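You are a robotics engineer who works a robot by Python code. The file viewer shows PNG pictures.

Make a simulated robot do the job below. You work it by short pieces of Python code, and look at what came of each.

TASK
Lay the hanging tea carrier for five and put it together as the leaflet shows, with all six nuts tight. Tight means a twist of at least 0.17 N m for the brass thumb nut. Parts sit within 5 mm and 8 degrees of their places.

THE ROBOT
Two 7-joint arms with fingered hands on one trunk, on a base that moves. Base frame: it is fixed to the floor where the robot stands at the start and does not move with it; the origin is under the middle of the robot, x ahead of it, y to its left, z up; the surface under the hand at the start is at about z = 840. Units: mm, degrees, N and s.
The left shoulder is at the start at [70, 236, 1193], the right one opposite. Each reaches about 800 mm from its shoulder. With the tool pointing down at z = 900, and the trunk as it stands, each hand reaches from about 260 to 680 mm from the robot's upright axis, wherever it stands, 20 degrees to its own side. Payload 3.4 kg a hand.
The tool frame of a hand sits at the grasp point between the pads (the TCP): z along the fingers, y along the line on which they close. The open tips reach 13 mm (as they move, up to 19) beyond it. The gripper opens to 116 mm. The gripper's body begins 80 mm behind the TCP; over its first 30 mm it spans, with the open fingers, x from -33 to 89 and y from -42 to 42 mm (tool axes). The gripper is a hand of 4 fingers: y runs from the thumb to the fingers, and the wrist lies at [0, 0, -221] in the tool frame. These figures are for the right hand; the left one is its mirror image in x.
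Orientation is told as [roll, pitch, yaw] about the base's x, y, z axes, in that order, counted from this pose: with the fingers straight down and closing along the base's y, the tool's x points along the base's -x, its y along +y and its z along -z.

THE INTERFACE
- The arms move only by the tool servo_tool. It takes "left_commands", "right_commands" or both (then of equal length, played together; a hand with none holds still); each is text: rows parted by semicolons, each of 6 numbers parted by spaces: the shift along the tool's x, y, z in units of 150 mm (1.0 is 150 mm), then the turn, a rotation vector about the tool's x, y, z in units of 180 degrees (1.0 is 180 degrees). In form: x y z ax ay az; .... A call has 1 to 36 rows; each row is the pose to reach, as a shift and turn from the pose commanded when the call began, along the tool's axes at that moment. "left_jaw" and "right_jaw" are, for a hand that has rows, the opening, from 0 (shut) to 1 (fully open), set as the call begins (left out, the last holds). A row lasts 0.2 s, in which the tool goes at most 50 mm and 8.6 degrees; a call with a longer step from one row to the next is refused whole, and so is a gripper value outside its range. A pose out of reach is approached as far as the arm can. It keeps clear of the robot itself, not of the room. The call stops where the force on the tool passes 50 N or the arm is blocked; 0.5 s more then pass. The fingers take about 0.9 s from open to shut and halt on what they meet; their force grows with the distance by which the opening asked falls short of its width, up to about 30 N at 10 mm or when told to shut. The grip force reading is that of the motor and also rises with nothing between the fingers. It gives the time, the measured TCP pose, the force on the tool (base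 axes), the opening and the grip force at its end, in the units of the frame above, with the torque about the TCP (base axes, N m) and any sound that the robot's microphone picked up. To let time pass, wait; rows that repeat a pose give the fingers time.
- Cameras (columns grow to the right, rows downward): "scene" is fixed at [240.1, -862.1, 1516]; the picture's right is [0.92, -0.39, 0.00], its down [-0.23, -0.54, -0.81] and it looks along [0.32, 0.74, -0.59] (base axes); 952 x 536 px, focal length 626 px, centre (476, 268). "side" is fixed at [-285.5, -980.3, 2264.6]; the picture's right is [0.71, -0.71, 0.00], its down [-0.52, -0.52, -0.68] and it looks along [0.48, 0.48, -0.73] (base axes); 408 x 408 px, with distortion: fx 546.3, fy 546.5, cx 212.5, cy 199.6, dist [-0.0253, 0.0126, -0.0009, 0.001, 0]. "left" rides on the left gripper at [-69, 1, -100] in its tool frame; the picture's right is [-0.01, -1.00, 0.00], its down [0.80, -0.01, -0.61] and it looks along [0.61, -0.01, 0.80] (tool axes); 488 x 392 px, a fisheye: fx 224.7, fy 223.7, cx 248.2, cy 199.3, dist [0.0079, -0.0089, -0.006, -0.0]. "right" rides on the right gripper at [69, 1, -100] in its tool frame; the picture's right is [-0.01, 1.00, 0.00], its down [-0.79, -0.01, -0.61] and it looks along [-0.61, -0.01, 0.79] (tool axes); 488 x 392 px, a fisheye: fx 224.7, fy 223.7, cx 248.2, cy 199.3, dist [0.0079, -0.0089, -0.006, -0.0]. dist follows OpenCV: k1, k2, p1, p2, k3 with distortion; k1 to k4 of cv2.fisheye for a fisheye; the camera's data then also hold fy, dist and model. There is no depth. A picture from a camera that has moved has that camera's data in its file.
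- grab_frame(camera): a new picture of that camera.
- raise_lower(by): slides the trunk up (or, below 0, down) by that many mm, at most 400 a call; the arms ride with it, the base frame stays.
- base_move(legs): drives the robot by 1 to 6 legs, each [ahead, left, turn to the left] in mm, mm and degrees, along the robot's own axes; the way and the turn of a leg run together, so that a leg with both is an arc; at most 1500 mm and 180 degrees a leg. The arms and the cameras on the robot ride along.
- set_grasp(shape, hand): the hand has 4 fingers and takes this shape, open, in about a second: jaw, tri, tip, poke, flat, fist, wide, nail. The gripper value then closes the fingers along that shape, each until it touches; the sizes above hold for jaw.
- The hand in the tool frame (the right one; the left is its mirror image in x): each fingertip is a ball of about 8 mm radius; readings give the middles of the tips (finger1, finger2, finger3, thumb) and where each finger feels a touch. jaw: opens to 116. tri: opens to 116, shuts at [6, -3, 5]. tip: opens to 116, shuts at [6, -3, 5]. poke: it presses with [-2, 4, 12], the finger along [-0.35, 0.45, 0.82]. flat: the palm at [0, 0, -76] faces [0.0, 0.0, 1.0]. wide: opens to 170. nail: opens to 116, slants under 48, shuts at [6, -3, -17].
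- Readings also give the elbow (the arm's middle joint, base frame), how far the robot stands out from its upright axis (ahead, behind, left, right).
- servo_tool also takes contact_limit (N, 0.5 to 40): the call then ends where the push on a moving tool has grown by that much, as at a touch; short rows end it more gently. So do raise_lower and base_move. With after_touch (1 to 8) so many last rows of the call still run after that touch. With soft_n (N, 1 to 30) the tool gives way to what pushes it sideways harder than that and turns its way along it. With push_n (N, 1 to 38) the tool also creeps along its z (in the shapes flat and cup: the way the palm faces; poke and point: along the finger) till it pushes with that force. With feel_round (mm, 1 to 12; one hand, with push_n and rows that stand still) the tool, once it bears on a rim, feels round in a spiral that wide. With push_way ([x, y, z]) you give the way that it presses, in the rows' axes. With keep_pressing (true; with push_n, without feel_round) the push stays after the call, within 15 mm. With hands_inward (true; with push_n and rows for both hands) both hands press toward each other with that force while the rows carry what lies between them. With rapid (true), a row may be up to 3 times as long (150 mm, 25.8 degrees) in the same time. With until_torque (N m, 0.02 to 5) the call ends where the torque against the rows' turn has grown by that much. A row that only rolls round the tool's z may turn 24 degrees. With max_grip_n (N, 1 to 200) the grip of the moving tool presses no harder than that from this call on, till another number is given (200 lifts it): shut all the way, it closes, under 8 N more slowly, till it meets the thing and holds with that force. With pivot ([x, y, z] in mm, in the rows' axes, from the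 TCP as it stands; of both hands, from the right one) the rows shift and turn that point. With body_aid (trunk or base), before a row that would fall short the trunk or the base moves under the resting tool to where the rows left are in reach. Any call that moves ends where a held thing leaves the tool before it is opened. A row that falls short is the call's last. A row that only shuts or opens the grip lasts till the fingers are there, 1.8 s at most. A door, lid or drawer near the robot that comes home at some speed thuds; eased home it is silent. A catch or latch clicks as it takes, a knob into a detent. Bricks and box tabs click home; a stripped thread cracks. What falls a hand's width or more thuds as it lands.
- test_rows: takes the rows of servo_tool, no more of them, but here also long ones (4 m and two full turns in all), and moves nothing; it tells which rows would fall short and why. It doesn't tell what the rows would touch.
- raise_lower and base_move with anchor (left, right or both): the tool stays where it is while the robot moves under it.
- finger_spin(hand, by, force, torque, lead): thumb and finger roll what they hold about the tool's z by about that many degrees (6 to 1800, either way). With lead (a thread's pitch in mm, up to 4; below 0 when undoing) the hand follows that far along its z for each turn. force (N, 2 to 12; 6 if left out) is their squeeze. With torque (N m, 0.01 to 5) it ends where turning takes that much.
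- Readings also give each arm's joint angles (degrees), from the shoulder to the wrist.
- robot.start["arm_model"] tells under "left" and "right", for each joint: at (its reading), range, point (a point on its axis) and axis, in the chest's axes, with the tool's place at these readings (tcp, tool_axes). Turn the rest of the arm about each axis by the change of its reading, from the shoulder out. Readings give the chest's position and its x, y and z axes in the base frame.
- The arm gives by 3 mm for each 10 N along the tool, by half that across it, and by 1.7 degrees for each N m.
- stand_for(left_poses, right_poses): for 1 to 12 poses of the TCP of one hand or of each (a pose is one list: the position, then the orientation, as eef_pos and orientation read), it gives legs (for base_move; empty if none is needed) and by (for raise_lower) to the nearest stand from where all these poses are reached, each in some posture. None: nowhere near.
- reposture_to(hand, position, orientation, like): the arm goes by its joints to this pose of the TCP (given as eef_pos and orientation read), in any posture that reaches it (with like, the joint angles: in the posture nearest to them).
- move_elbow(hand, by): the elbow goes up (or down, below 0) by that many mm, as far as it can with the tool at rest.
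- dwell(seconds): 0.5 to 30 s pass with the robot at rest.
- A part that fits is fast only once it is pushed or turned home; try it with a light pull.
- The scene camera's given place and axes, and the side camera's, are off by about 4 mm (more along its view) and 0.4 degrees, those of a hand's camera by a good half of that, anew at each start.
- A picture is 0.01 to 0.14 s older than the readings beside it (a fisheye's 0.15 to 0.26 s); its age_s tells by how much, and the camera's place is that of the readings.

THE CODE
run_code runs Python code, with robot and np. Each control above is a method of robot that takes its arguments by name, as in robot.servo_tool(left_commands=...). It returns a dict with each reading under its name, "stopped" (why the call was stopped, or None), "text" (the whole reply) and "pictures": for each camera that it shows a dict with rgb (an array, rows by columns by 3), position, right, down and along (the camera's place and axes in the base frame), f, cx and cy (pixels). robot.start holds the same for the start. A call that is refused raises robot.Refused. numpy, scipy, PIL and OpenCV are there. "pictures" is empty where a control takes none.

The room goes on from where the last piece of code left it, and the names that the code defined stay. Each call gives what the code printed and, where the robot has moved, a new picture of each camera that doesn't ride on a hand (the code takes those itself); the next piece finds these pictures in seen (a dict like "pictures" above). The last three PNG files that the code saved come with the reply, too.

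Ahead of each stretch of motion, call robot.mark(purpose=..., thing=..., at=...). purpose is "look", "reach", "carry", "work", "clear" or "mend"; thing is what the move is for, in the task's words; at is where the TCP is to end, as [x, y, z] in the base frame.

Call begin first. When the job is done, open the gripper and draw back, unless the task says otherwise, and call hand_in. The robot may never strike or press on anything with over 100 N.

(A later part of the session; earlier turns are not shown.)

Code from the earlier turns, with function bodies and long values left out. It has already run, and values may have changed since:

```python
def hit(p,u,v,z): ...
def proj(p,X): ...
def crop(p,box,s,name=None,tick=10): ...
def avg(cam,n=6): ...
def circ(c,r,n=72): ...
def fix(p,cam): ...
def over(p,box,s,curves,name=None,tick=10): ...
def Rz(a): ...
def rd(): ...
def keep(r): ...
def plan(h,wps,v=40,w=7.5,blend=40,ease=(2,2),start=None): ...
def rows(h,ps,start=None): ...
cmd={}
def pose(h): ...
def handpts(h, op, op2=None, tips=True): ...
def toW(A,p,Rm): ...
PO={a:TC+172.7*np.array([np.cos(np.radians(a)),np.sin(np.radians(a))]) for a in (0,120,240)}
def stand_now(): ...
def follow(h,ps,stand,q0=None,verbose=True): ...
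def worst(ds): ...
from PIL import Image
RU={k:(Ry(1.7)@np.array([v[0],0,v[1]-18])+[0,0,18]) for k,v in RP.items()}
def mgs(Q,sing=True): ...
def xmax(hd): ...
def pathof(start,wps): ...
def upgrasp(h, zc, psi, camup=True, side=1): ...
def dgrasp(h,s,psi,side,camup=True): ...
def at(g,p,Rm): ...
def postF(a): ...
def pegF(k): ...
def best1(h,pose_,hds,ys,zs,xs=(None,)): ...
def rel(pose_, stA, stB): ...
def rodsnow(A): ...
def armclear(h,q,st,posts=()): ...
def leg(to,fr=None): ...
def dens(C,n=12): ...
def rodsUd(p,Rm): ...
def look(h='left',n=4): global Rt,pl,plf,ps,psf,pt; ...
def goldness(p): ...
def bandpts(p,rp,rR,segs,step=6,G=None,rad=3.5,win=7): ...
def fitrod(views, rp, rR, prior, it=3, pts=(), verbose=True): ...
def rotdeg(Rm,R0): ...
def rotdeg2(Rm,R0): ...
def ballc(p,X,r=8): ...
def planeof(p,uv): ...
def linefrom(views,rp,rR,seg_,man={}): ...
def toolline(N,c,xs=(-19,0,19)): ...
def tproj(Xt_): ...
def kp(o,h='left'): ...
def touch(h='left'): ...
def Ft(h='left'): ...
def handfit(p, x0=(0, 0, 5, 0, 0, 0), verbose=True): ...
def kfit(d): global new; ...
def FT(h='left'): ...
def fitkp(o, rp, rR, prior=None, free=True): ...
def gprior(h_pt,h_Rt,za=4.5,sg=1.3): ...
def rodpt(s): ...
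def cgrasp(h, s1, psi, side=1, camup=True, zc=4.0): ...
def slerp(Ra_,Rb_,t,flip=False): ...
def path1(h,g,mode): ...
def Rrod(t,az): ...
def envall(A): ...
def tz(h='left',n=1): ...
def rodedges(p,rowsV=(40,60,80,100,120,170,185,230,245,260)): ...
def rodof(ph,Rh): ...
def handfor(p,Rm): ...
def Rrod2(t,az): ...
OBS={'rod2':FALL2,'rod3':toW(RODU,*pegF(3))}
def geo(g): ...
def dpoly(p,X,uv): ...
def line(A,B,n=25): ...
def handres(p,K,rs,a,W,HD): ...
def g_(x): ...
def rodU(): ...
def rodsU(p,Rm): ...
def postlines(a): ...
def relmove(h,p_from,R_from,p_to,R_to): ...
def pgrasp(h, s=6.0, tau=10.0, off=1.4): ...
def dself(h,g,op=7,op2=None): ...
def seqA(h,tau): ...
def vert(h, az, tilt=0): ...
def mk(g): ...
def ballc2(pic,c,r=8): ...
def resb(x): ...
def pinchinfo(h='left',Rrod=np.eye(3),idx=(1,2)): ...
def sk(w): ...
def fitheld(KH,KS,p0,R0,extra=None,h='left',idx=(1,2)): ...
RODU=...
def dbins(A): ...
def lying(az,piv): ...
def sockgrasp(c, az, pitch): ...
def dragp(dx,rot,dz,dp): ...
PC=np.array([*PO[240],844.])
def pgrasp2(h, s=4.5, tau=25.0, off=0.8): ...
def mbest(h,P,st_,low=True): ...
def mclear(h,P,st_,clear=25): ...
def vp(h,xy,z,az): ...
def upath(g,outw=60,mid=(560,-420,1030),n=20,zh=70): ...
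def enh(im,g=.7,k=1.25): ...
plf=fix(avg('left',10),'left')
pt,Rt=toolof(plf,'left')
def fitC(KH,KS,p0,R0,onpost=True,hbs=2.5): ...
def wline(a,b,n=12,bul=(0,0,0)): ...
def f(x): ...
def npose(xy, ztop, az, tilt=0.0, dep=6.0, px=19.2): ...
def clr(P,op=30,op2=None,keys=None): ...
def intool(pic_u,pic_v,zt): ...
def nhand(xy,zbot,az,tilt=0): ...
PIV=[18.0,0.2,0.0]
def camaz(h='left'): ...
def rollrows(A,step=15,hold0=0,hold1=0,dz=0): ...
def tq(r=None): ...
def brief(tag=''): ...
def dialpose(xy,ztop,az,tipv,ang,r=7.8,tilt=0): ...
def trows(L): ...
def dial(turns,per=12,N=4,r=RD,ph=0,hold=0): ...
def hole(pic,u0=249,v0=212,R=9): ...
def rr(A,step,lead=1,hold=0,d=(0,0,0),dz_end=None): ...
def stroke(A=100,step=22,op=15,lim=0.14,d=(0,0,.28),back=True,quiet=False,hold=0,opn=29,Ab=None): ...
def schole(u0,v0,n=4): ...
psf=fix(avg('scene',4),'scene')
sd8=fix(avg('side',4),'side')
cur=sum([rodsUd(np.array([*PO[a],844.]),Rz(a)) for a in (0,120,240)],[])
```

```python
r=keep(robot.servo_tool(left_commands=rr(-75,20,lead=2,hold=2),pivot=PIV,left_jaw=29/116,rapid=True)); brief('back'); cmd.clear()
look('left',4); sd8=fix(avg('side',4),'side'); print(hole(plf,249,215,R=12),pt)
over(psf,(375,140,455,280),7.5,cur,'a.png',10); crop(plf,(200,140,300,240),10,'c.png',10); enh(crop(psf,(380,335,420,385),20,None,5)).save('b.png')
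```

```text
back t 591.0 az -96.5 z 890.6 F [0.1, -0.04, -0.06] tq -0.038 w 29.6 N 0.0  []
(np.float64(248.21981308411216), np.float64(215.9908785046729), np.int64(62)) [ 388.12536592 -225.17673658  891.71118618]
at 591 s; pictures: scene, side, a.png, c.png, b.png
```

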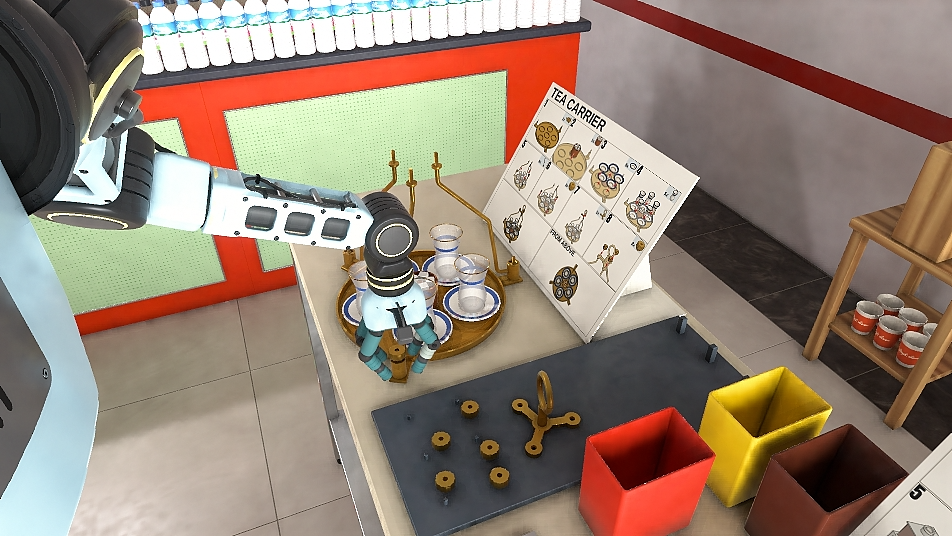

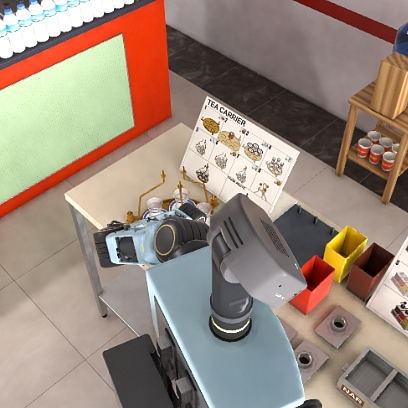

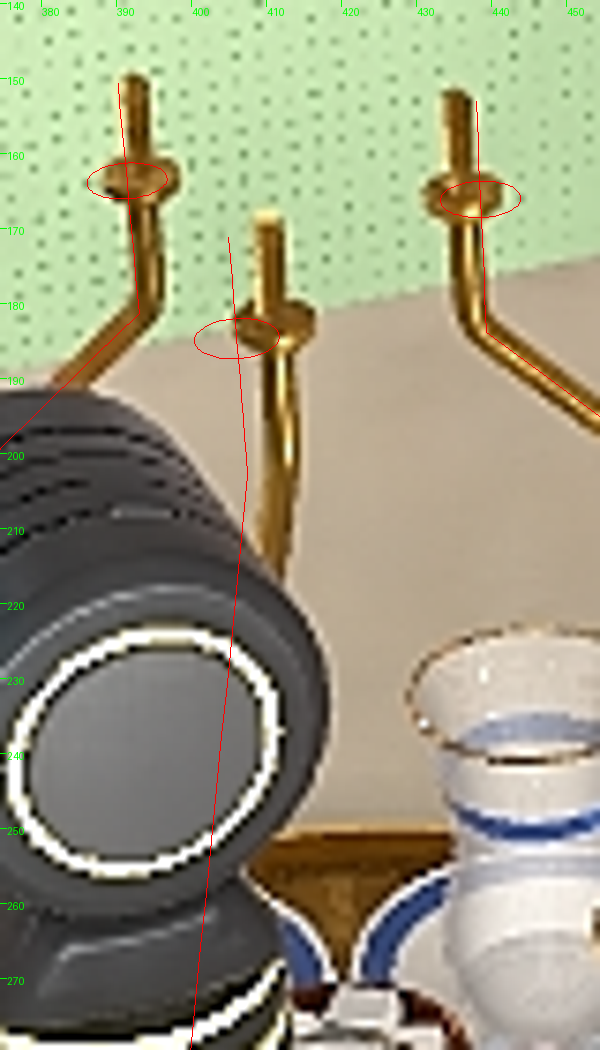

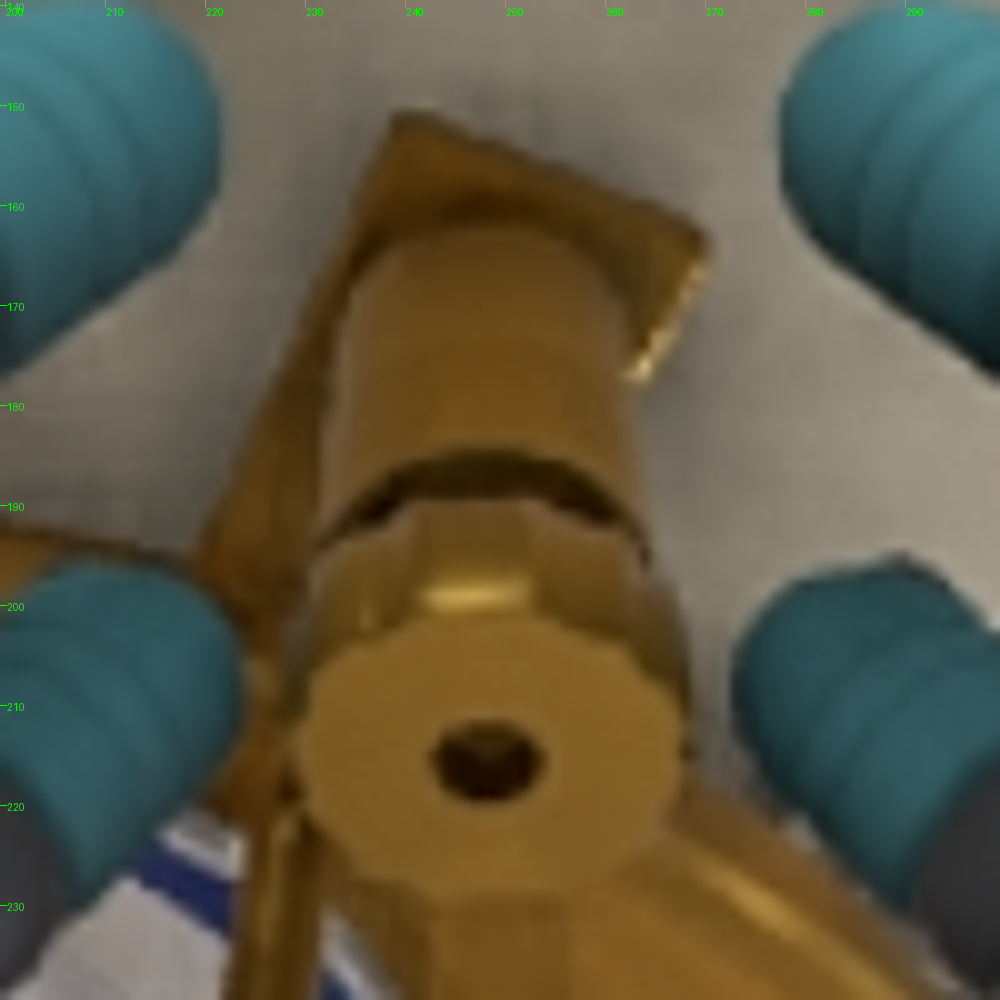

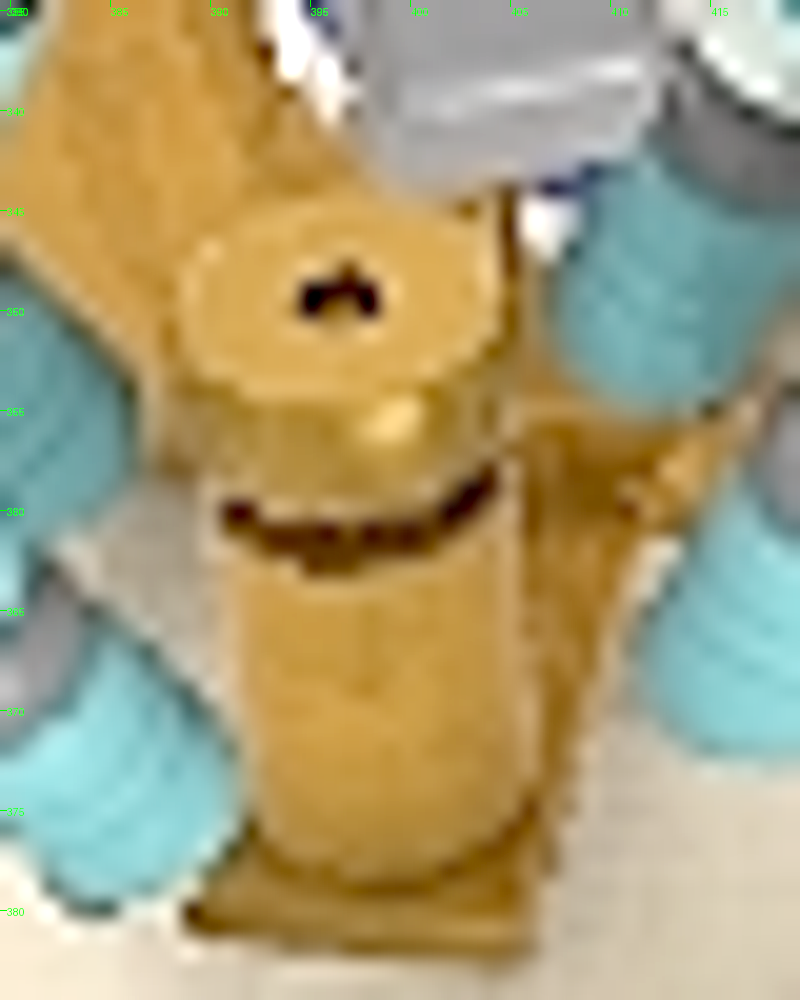

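```python
def topobs(pic,u,v,R=7):
    # centre of a collar: centroid of brass-coloured pixels in a band
    return u,v
KT={0:((436.3,166),(183.6,171.2)),120:((392.6,163.5),(162.9,175.2)),240:((411.2,182.9),(179.4,185.8))}
for a,(s_,d_) in KT.items():
    X=hit(psf,*s_,844+244.5); Y=hit(sd8,*d_,844+244.5); nom=np.array([*PO[a],0])+Rz(a)@RU['col']+[0,0,844]
    print(a,X.round(1),Y.round(1),'nominal',nom.round(1),'rod frame (out, ccw)',(Rz(-a)@(X-nom)).round(1))
OBS['rod2']=toW(RODU,PC,Rz(240-3.2)); topC=PC+Rz(236.8)@[-131,0,258]
c,Rc=pose('left'); Rp=vert('left',-30); e150=Rz(150)@[1,0,0]
P0=topC-e150*(10+5)-Rp@[19.2,0,4]; print(P0)
wps=[(c+[0,0,24],Rc,10),(c+[8,-14,90],Rz(10)@Rc,40),(P0+[-8,-25,-10],slerp(Rc,Rp,.85),20),(P0,Rp)]
pl_=plan('left',wps,v=38); o=follow('left',pl_,stand_now())
print([round(envall(toW(handpts('left',29 if i<3 else 10),*b))['rod2']) for i,b in enumerate(pl_)],worst([envall(toW(handpts('left',29),*b)) for b in pl_]))
print(robot.test_rows(left_commands=rows('left',pl_))['text'])
```

```text
0 [ 515.6  -55.1 1088.5] [ 517.5  -55.  1088.5] nominal [ 518.8  -56.2 1088.3] rod frame (out, ccw) [-3.2  1.1  0.2]
120 [ 458.   -21.  1088.5] [ 460.1  -23.  1088.5] nominal [ 456.4  -20.2 1088.3] rod frame (out, ccw) [-1.5 -1.   0.2]
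240 [ 464.6  -90.6 1088.5] [ 465.1  -92.7 1088.5] nominal [ 456.4  -92.2 1088.3] rod frame (out, ccw) [-5.5  6.3  0.2]
[ 492.19885109 -113.24646217 1106.        ]
    [-39.  42.  24.  88.  53. -68.  -7.] 0.0
    [-44.  42.  33. 100.  54. -77.   4.] 0.0
    [-41.  45.  40.  99.  56. -86.  15.] 0.0
    [-35.  49.  43.  92.  58. -91.  25.] 0.0
    [-29.  56.  43.  83.  60. -95.  35.] 0.0
    [-24.  61.  42.  74.  60. -96.  43.] 0.0
    [-22.  62.  41.  72.  60. -96.  44.] 0.0
[18, 25, 33, 30, 29, 28, 27, 16, 11, 6, 5, 8] {'leaf': 250, 'glass': 36, 'bins': 224, 'table': 46, 'spider': 128, 'rod3': 19, 'rod1': 52, 'rod2': 7}
every row is in reach
left fingertips at the last pose, as now bent (base frame): [[518.0, -105.0, 1104.0], [486.0, -85.0, 1104.0], [463.0, -124.0, 1103.0], [496.0, -143.0, 1104.0]]
at 591 s; pictures: scene, side
```

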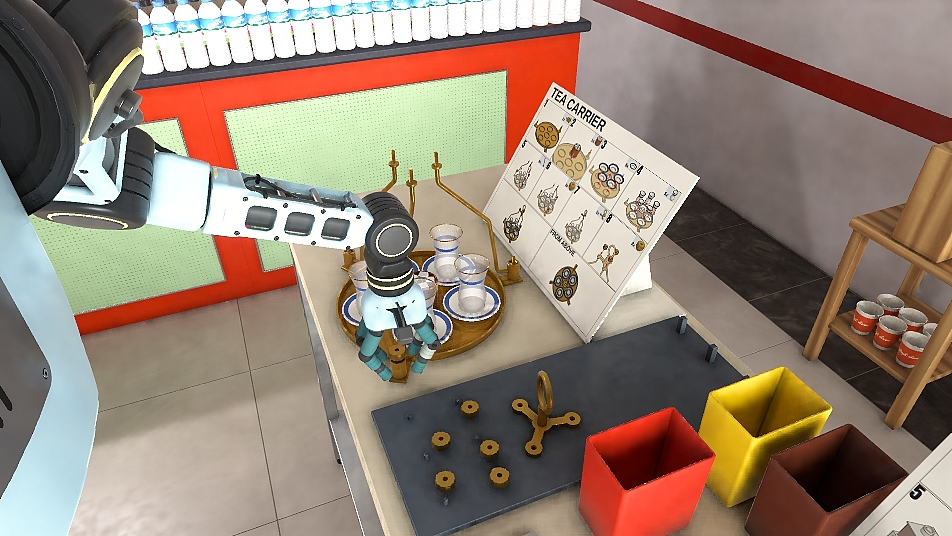

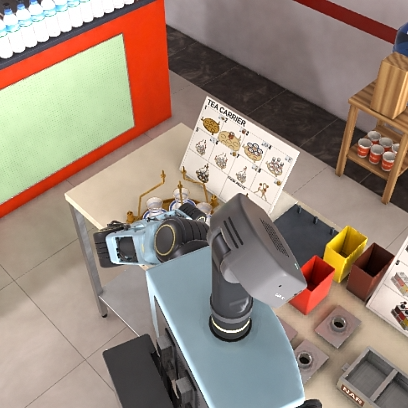

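```python
look('left',6)
crop(psf,(330,130,630,400),4,'a.png',tick=20)
crop(plf,(0,0,488,392),2,'b.png',tick=40)
crop(psf,(480,180,660,330),6,'c.png',tick=20)
print(rd()['text'])
```

```text
time: 591.0
left_eef_pos: [387.8, -224.8, 890.6]
left_orientation: [0.0, -0.4, -96.5]
left_ft_force: [-0.7, 0.6, 0.5]
left_mean force: [0.1, -0.04, -0.06]
left_wrist_torque: [0.05, 0.0, -0.04]
left_grip_width: 29.6
left_finger_force: 0.0
left_shape: tip
left_fingertips: [[-18.6, 21.9, 4.0], [19.1, 23.2, 4.0], [18.6, -22.2, 5.2], [-18.9, -21.4, 3.5]]
left_joint angles: [-38.1, 41.9, 22.4, 86.3, 52.4, -66.0, -8.3]
left_elbow: [117.5, -253.1, 1254.4]
right_eef_pos: [274.8, -1055.4, 1406.0]
right_orientation: [0.0, 0.0, -19.3]
right_ft_force: [-0.4, 0.6, 0.5]
right_mean force: [-0.25, 0.16, -0.21]
right_wrist_torque: [-0.04, -0.01, 0.06]
right_grip_width: 0.0
right_finger_force: 0.0
right_shape: flat
right_fingertips: [[19.2, 31.2, 15.2], [-19.1, 10.2, 13.0], [-19.5, -10.1, 13.5], [19.4, 21.5, 2.3]]
right_joint angles: [-5.5, 133.0, 25.9, 111.3, -44.1, 88.2, 123.0]
right_elbow: [-25.6, -1108.3, 1618.5]
left joints allow a turn about the tool's z of: [180.0, -280.0]
trunk travel left (down, up): [-931.0, 9.0]
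robot x, y, heading: [5.2, -668.9, -19.1]
stands out: [431.0, 263.0, 591.0, 504.0]
chest position: [6.7, -666.4, 1424.2]
chest axes: [[0.9443, -0.329, -0.0011], [0.329, 0.9443, -0.0006], [0.0012, 0.0002, 1.0]]
stops so far: 1
at 591 s; pictures: a.png, b.png, c.png
```

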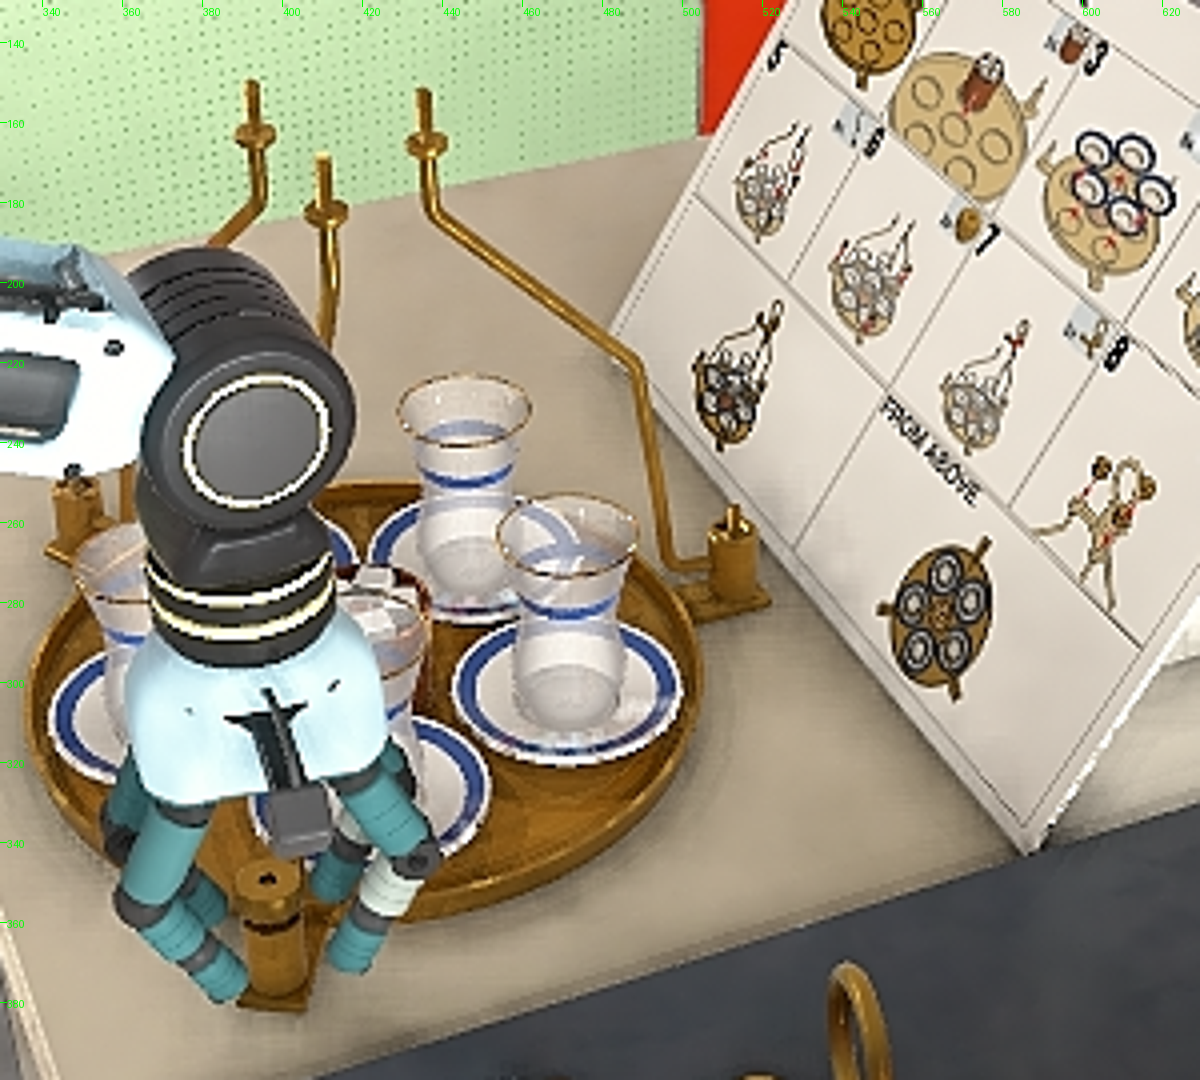

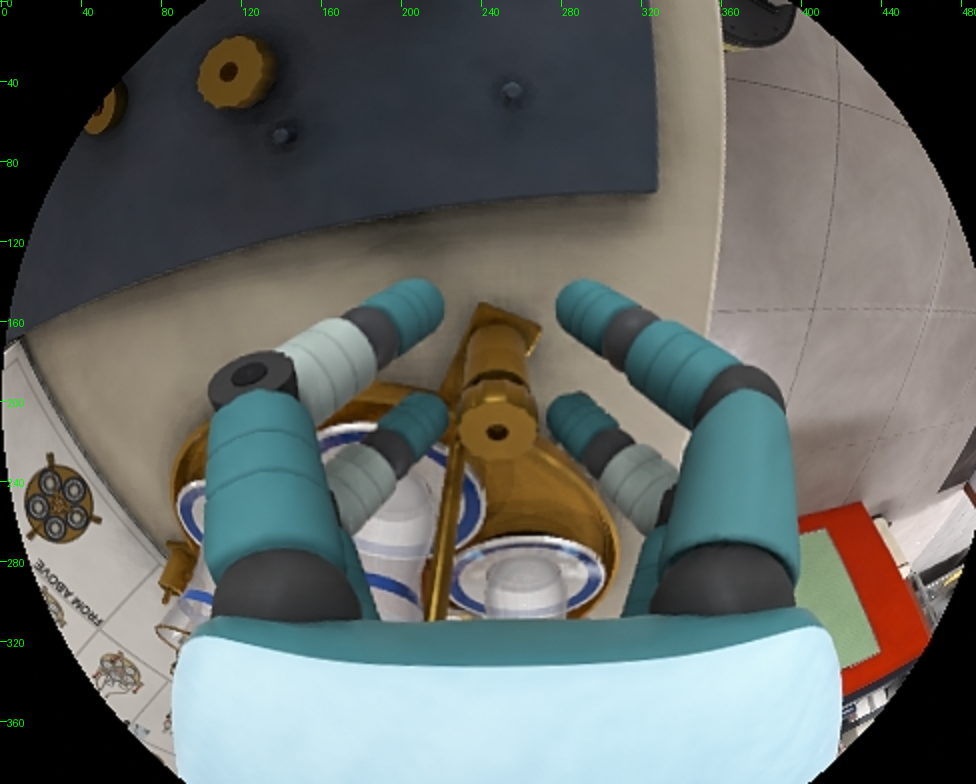

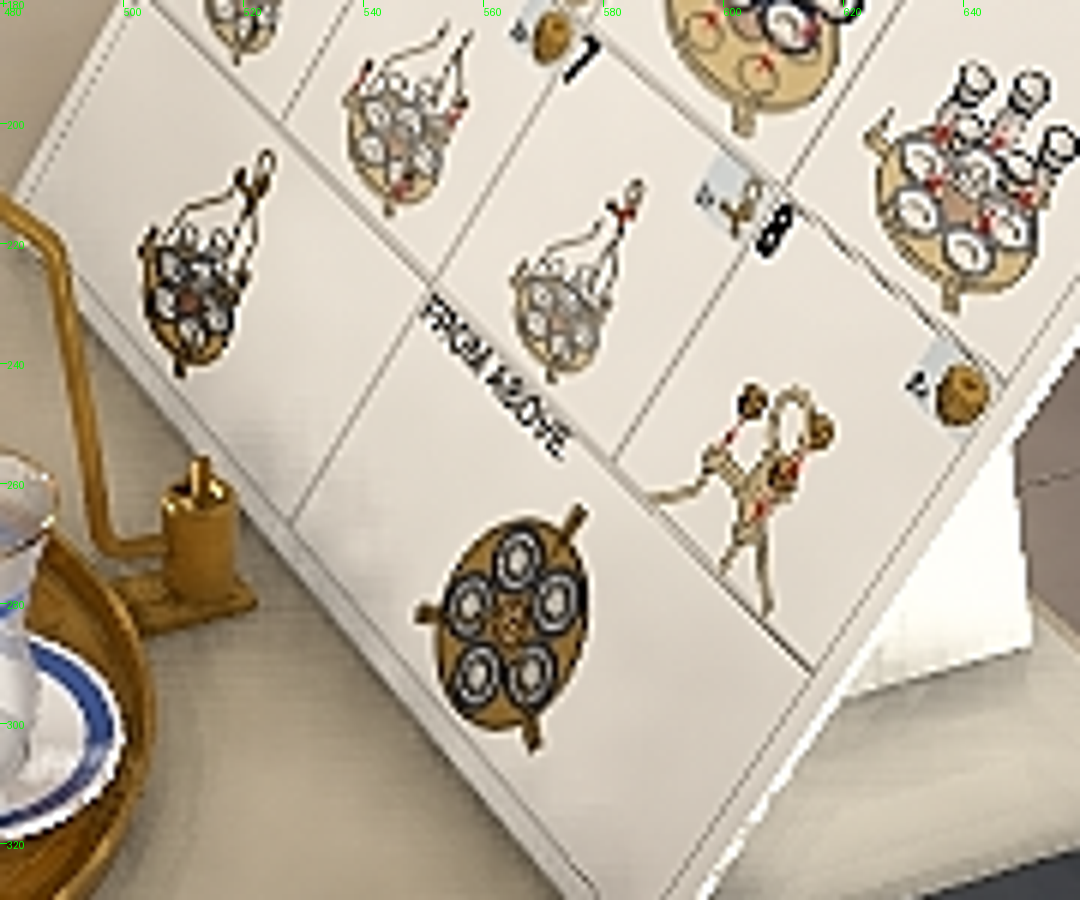

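```python
def nutang(p,c,r0=14,r1=21):
    # phase of the knurl lobes round the nut's top centre (tool frame), and a rectified picture
    pass
pre=dict(l=plf,s=psf,pt=pt,Rt=Rt)
robot.mark(purpose='work',thing='brass thumb nut on the near rod',at=[388,-225,891])
r=keep(robot.servo_tool(left_commands='0 0 0 0 0 0; 0 0 0 0 0 0',left_jaw=9/116,max_grip_n=200)); brief('grip')
r=keep(robot.servo_tool(left_commands='; '.join('0 0 0 0 0 %.5f'%(a/180) for a in list(np.arange(2,21,2))+[20,20]),pivot=PIV,until_torque=0.2)); brief('turn')
look('left',4); brief('after')
im=Image.new('RGB',(1280,1100))
for i,(a,b) in enumerate([(pre['l'],pre['s']),(plf,psf)]):
    im.paste(crop(a,(208,175,288,245),8),(i*640,0)); im.paste(crop(b,(380,140,460,205),8),(i*640,570))
im.save('a.png')
```

```text
grip t 596.4 az -96.6 z 890.7 F [0.14, 0.02, -0.62] tq -0.058 w 16.1 N 20.4  []
turn t 600.3 az -116.1 z 891.7 F [-1.07, 0.83, -1.12] tq 0.156 w 15.5 N 19.4  []
after t 600.3 az -116.1 z 891.7 F [-1.07, 0.83, -1.12] tq 0.156 w 15.5 N 19.4  []
at 606 s; pictures: scene, side, a.png
```

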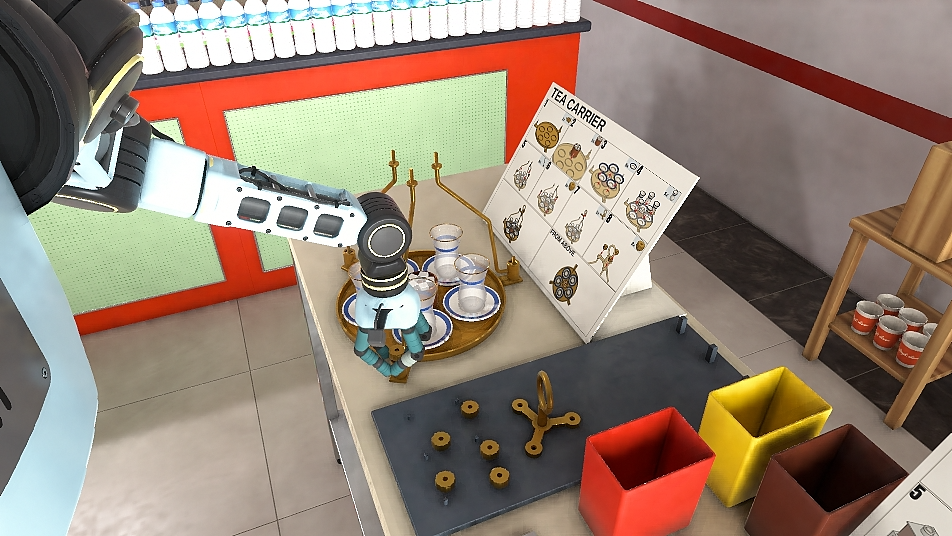

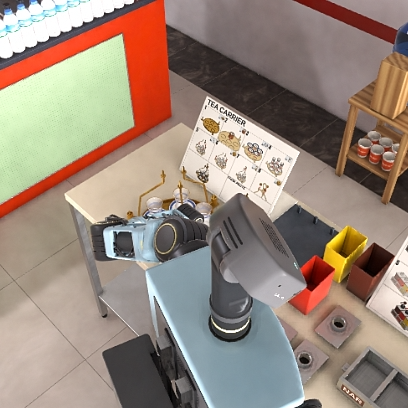

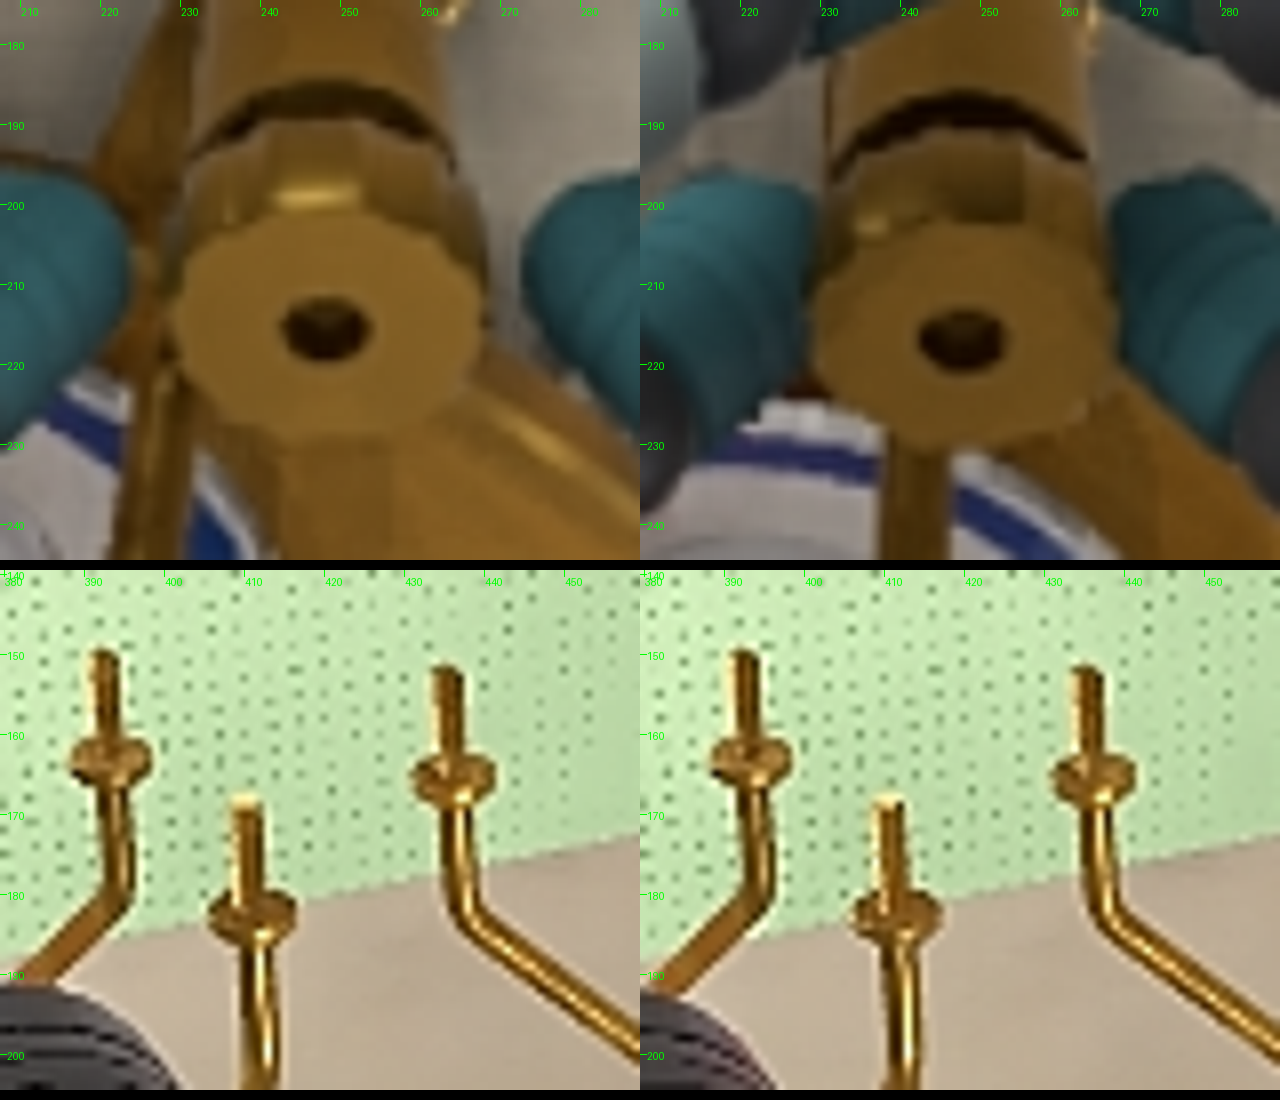

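```python
g=robot.grab_frame(camera='left'); print(g.keys()); print(g['text'][:1500])
crop(plf,(208,175,288,245),12,'a.png')
```

```text
dict_keys(['stopped', 'text', 'taken', 'pictures'])
taken
at 608 s; pictures: a.png
```

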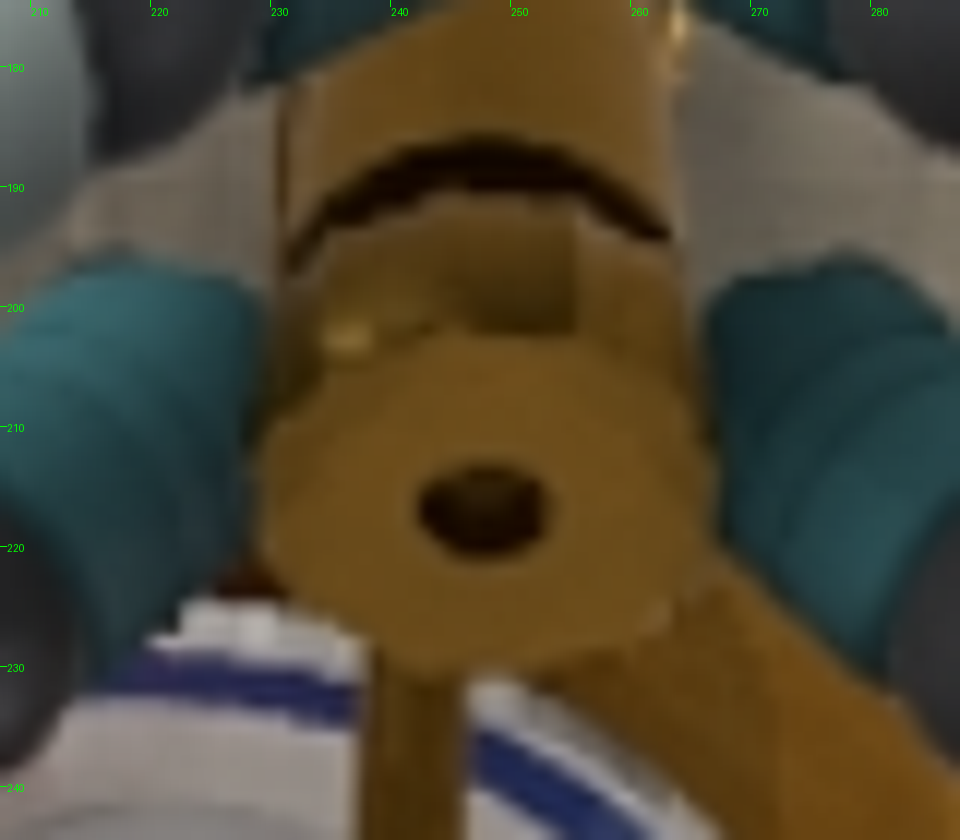

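```python
def tqs(n=6):
    v=[]
    for i in range(n):
        r=keep(robot.dwell(seconds=0.5)); v.append(tq())
    print('tq',v,'mean %.3f'%np.mean(v),'F',r['left_mean force'],'w',r['left_grip_width'],r['left_finger_force'],r['left_fingertips']); return np.mean(v)
tqs(6); print(rd()['text'])
```

```text
tq [0.116, 0.109, 0.095, 0.127, 0.089, 0.119] mean 0.109 F [-1.28, 1.29, -0.6] w 15.5 19.7 [[-18.8, 2.3, -0.7], [18.6, 17.9, 3.5], [18.9, -15.9, 3.7], [-18.2, -7.4, 1.1]]
time: 615.0
left_eef_pos: [381.4, -223.6, 891.7]
left_orientation: [0.3, -0.4, -116.2]
left_ft_force: [-1.5, 0.5, -0.6]
left_mean force: [-1.28, 1.29, -0.6]
left_wrist_torque: [0.01, 0.01, 0.15]
left_grip_width: 15.5
left_finger_force: 19.7
left_shape: tip
left_fingertips: [[-18.8, 2.3, -0.7], [18.6, 17.9, 3.5], [18.9, -15.9, 3.7], [-18.2, -7.4, 1.1]]
left_touch: [-, [18.5, 12.3, 4.4], [18.9, -10.6, 4.5], -]
left_joint angles: [-41.7, 44.9, 21.0, 87.3, 55.6, -62.7, -26.0]
left_elbow: [118.7, -243.0, 1263.7]
right_eef_pos: [274.7, -1055.8, 1405.8]
right_orientation: [0.0, -0.1, -19.3]
right_ft_force: [0.2, 0.1, -1.6]
right_mean force: [-0.11, -0.18, -0.49]
right_wrist_torque: [-0.02, 0.01, -0.01]
right_grip_width: 0.0
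right_finger_force: 0.1
right_shape: flat
right_fingertips: [[19.2, 31.2, 15.2], [-19.1, 10.2, 13.0], [-19.5, -10.1, 13.5], [19.4, 21.5, 2.3]]
right_joint angles: [-5.5, 133.0, 25.9, 111.3, -44.1, 88.2, 123.0]
right_elbow: [-25.6, -1108.3, 1618.5]
trunk travel left (down, up): [-931.0, 9.0]
robot x, y, heading: [5.2, -668.9, -19.1]
stands out: [431.0, 263.0, 589.0, 504.0]
chest position: [7.2, -667.0, 1424.4]
chest axes: [[0.9444, -0.3289, -0.0007], [0.3289, 0.9444, -0.0008], [0.001, 0.0005, 1.0]]
stops so far: 1
at 615 s; pictures: scene, side
```

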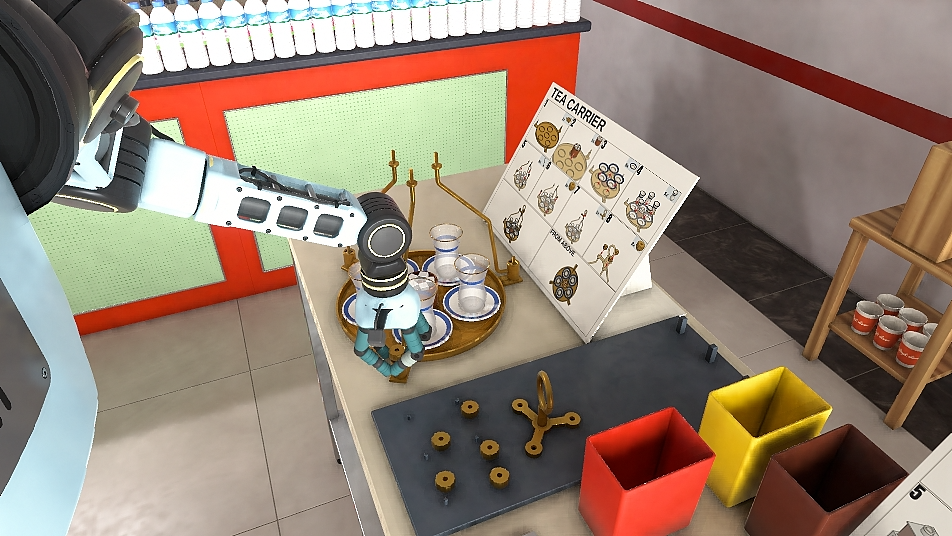

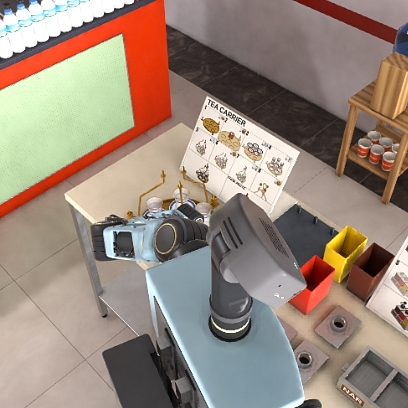

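```python
pre2=dict(l=fix(avg('left',2),'left'))
r=keep(robot.servo_tool(left_commands='; '.join('0 0 0 0 0 %.5f'%(a/180) for a in [0,0]+list(np.arange(3,22,3))),left_jaw=0,pivot=PIV,until_torque=0.15)); brief('turn')
tqs(2)
look('left',2)
im=Image.new('RGB',(1280,1100))
for i,(a,b) in enumerate([(pre2['l'],pre['s']),(plf,psf)]):
    im.paste(crop(a,(208,175,288,245),8),(i*640,0)); im.paste(crop(b,(380,140,460,205),8),(i*640,570))
im.save('a.png')
```

```text
turn t 626.8 az -137.0 z 891.1 F [-1.2, -2.9, -2.1] tq 0.304 w 15.5 N 30.3  []
tq [0.239, 0.254] mean 0.246 F [-1.84, -1.24, -1.96] w 15.5 30.2 [[-19.0, 3.0, -0.8], [18.6, 17.9, 3.5], [18.9, -15.9, 3.7], [-18.5, -6.6, -0.6]]
at 632 s; pictures: scene, side, a.png
```

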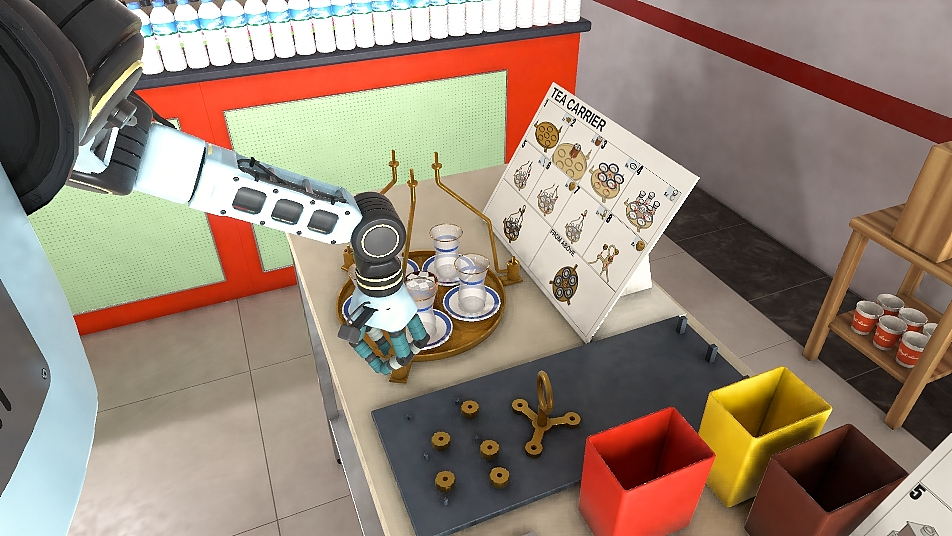

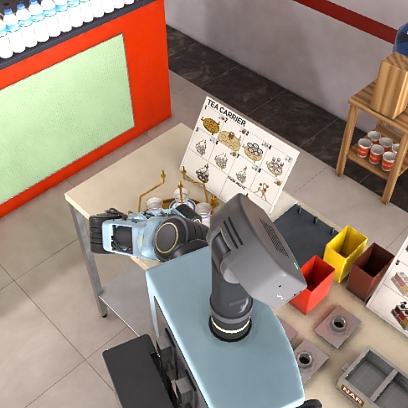

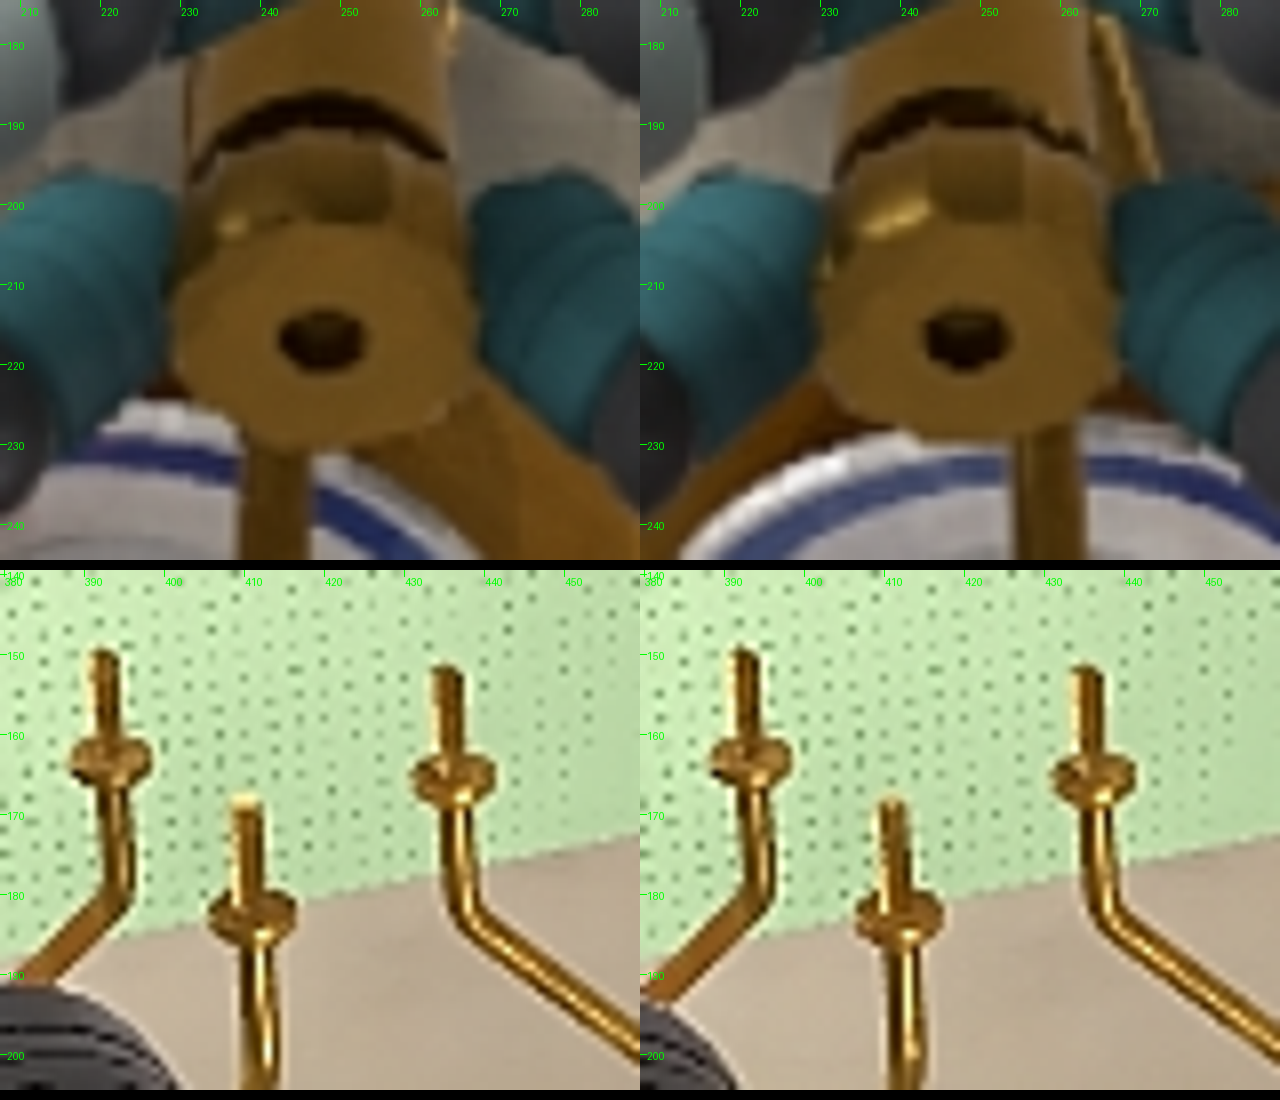

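```python
def studpx(p,u0,v0,v1,w=6):
    a=p['rgb'].astype(float); rows_=a[v0:v1,u0-w:u0+w+1]; m=np.clip((rows_[...,0]-rows_[...,1])+25,0,None); m=np.clip(m-8,0,None)
    return round(float((m.sum(0)*np.arange(u0-w,u0+w+1)).sum()/m.sum()),2)
def tops(p): return [studpx(p,435,154,160),studpx(p,392,152,158),studpx(p,409,171,177,8)]
print(tops(pre['s']),tops(psf))
r=keep(robot.servo_tool(left_commands='; '.join('0 0 0 0 0 %.5f'%(-a/180) for a in [2,4,6,6,6]),pivot=PIV)); brief('back')
tqs(2); look('left',2); print(tops(psf))
im=Image.new('RGB',(640,1100)); im.paste(crop(plf,(208,175,288,245),8),(0,0)); im.paste(crop(psf,(380,140,460,205),8),(0,570)); im.save('a.png')
```

```text
[435.5, 392.52, 410.44] [435.53, 392.68, 411.16]
back t 634.6 az -131.7 z 891.9 F [-1.69, -0.51, -1.13] tq -0.026 w 15.4 N 29.9  []
tq [-0.019, -0.016] mean -0.018 F [-2.39, -0.45, -1.4] w 15.4 30.0 [[-19.0, 3.0, -0.8], [18.8, 16.3, 4.0], [18.9, -15.9, 3.7], [-18.5, -6.6, -0.6]]
[435.52, 392.68, 410.03]
at 639 s; pictures: scene, side, a.png
```

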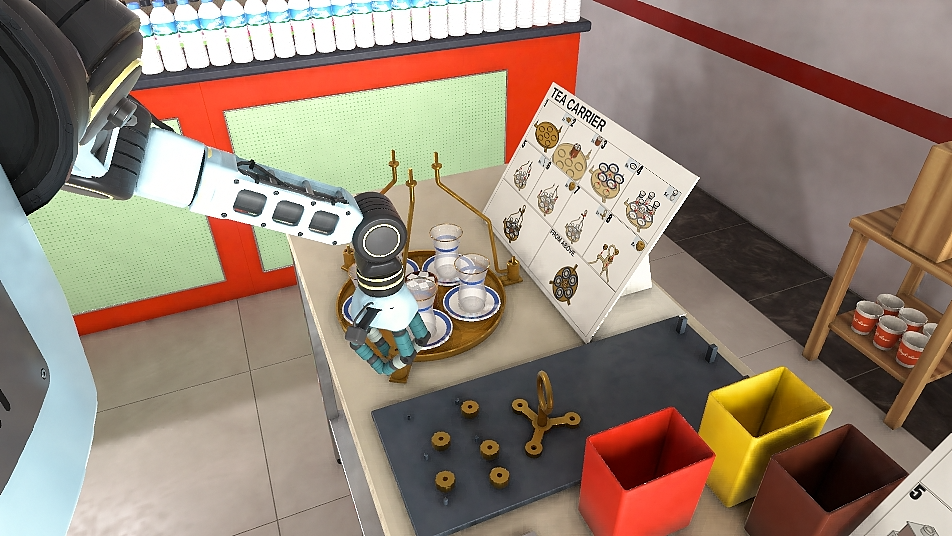

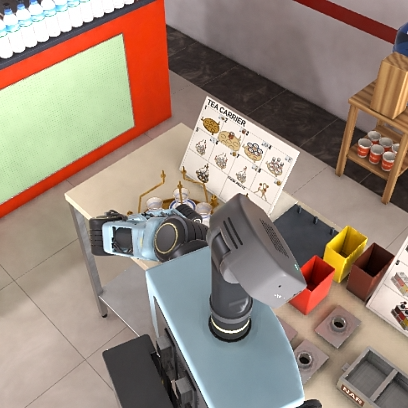

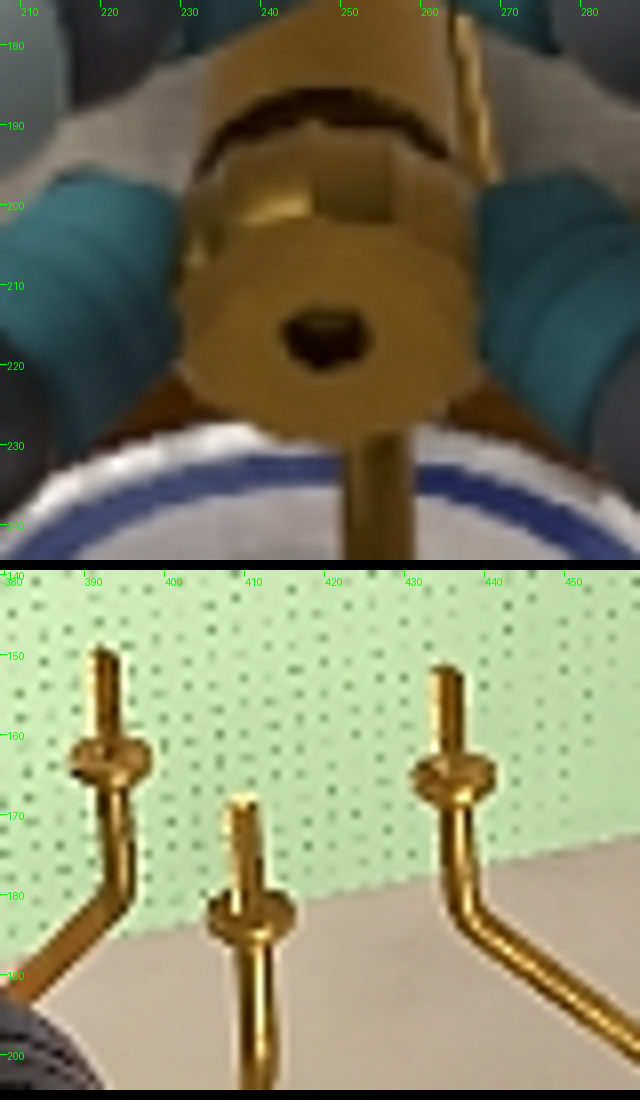

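```python
r=keep(robot.servo_tool(left_commands='; '.join('0 0 0 0 0 %.5f'%(-a/180) for a in [1.5,3,3,3]),pivot=PIV)); brief('back')
tqs(2); look('left',2); print(tops(psf))
im=Image.new('RGB',(640,1100)); im.paste(crop(plf,(208,175,288,245),8),(0,0)); im.paste(crop(psf,(380,140,460,205),8),(0,570)); im.save('a.png')
print(proj(psf,np.array([[518.8,-56.2,1103],[456.4,-20.2,1103],[456.4,-92.2,1103]])))
```

```text
back t 642.2 az -128.7 z 892.3 F [-2.19, -1.37, 0.32] tq -0.095 w 15.4 N 30.1  []
tq [-0.12, -0.094] mean -0.107 F [-2.09, -1.32, 0.66] w 15.4 30.3 [[-19.0, 3.0, -0.8], [19.0, 17.5, 4.1], [18.9, -15.9, 3.7], [-18.5, -6.6, -0.6]]
[435.53, 392.73, 407.9]
[[438.20444862 157.06430681]
 [390.59843513 154.66009947]
 [405.33726787 175.35325796]]
at 647 s; pictures: scene, side, a.png
```

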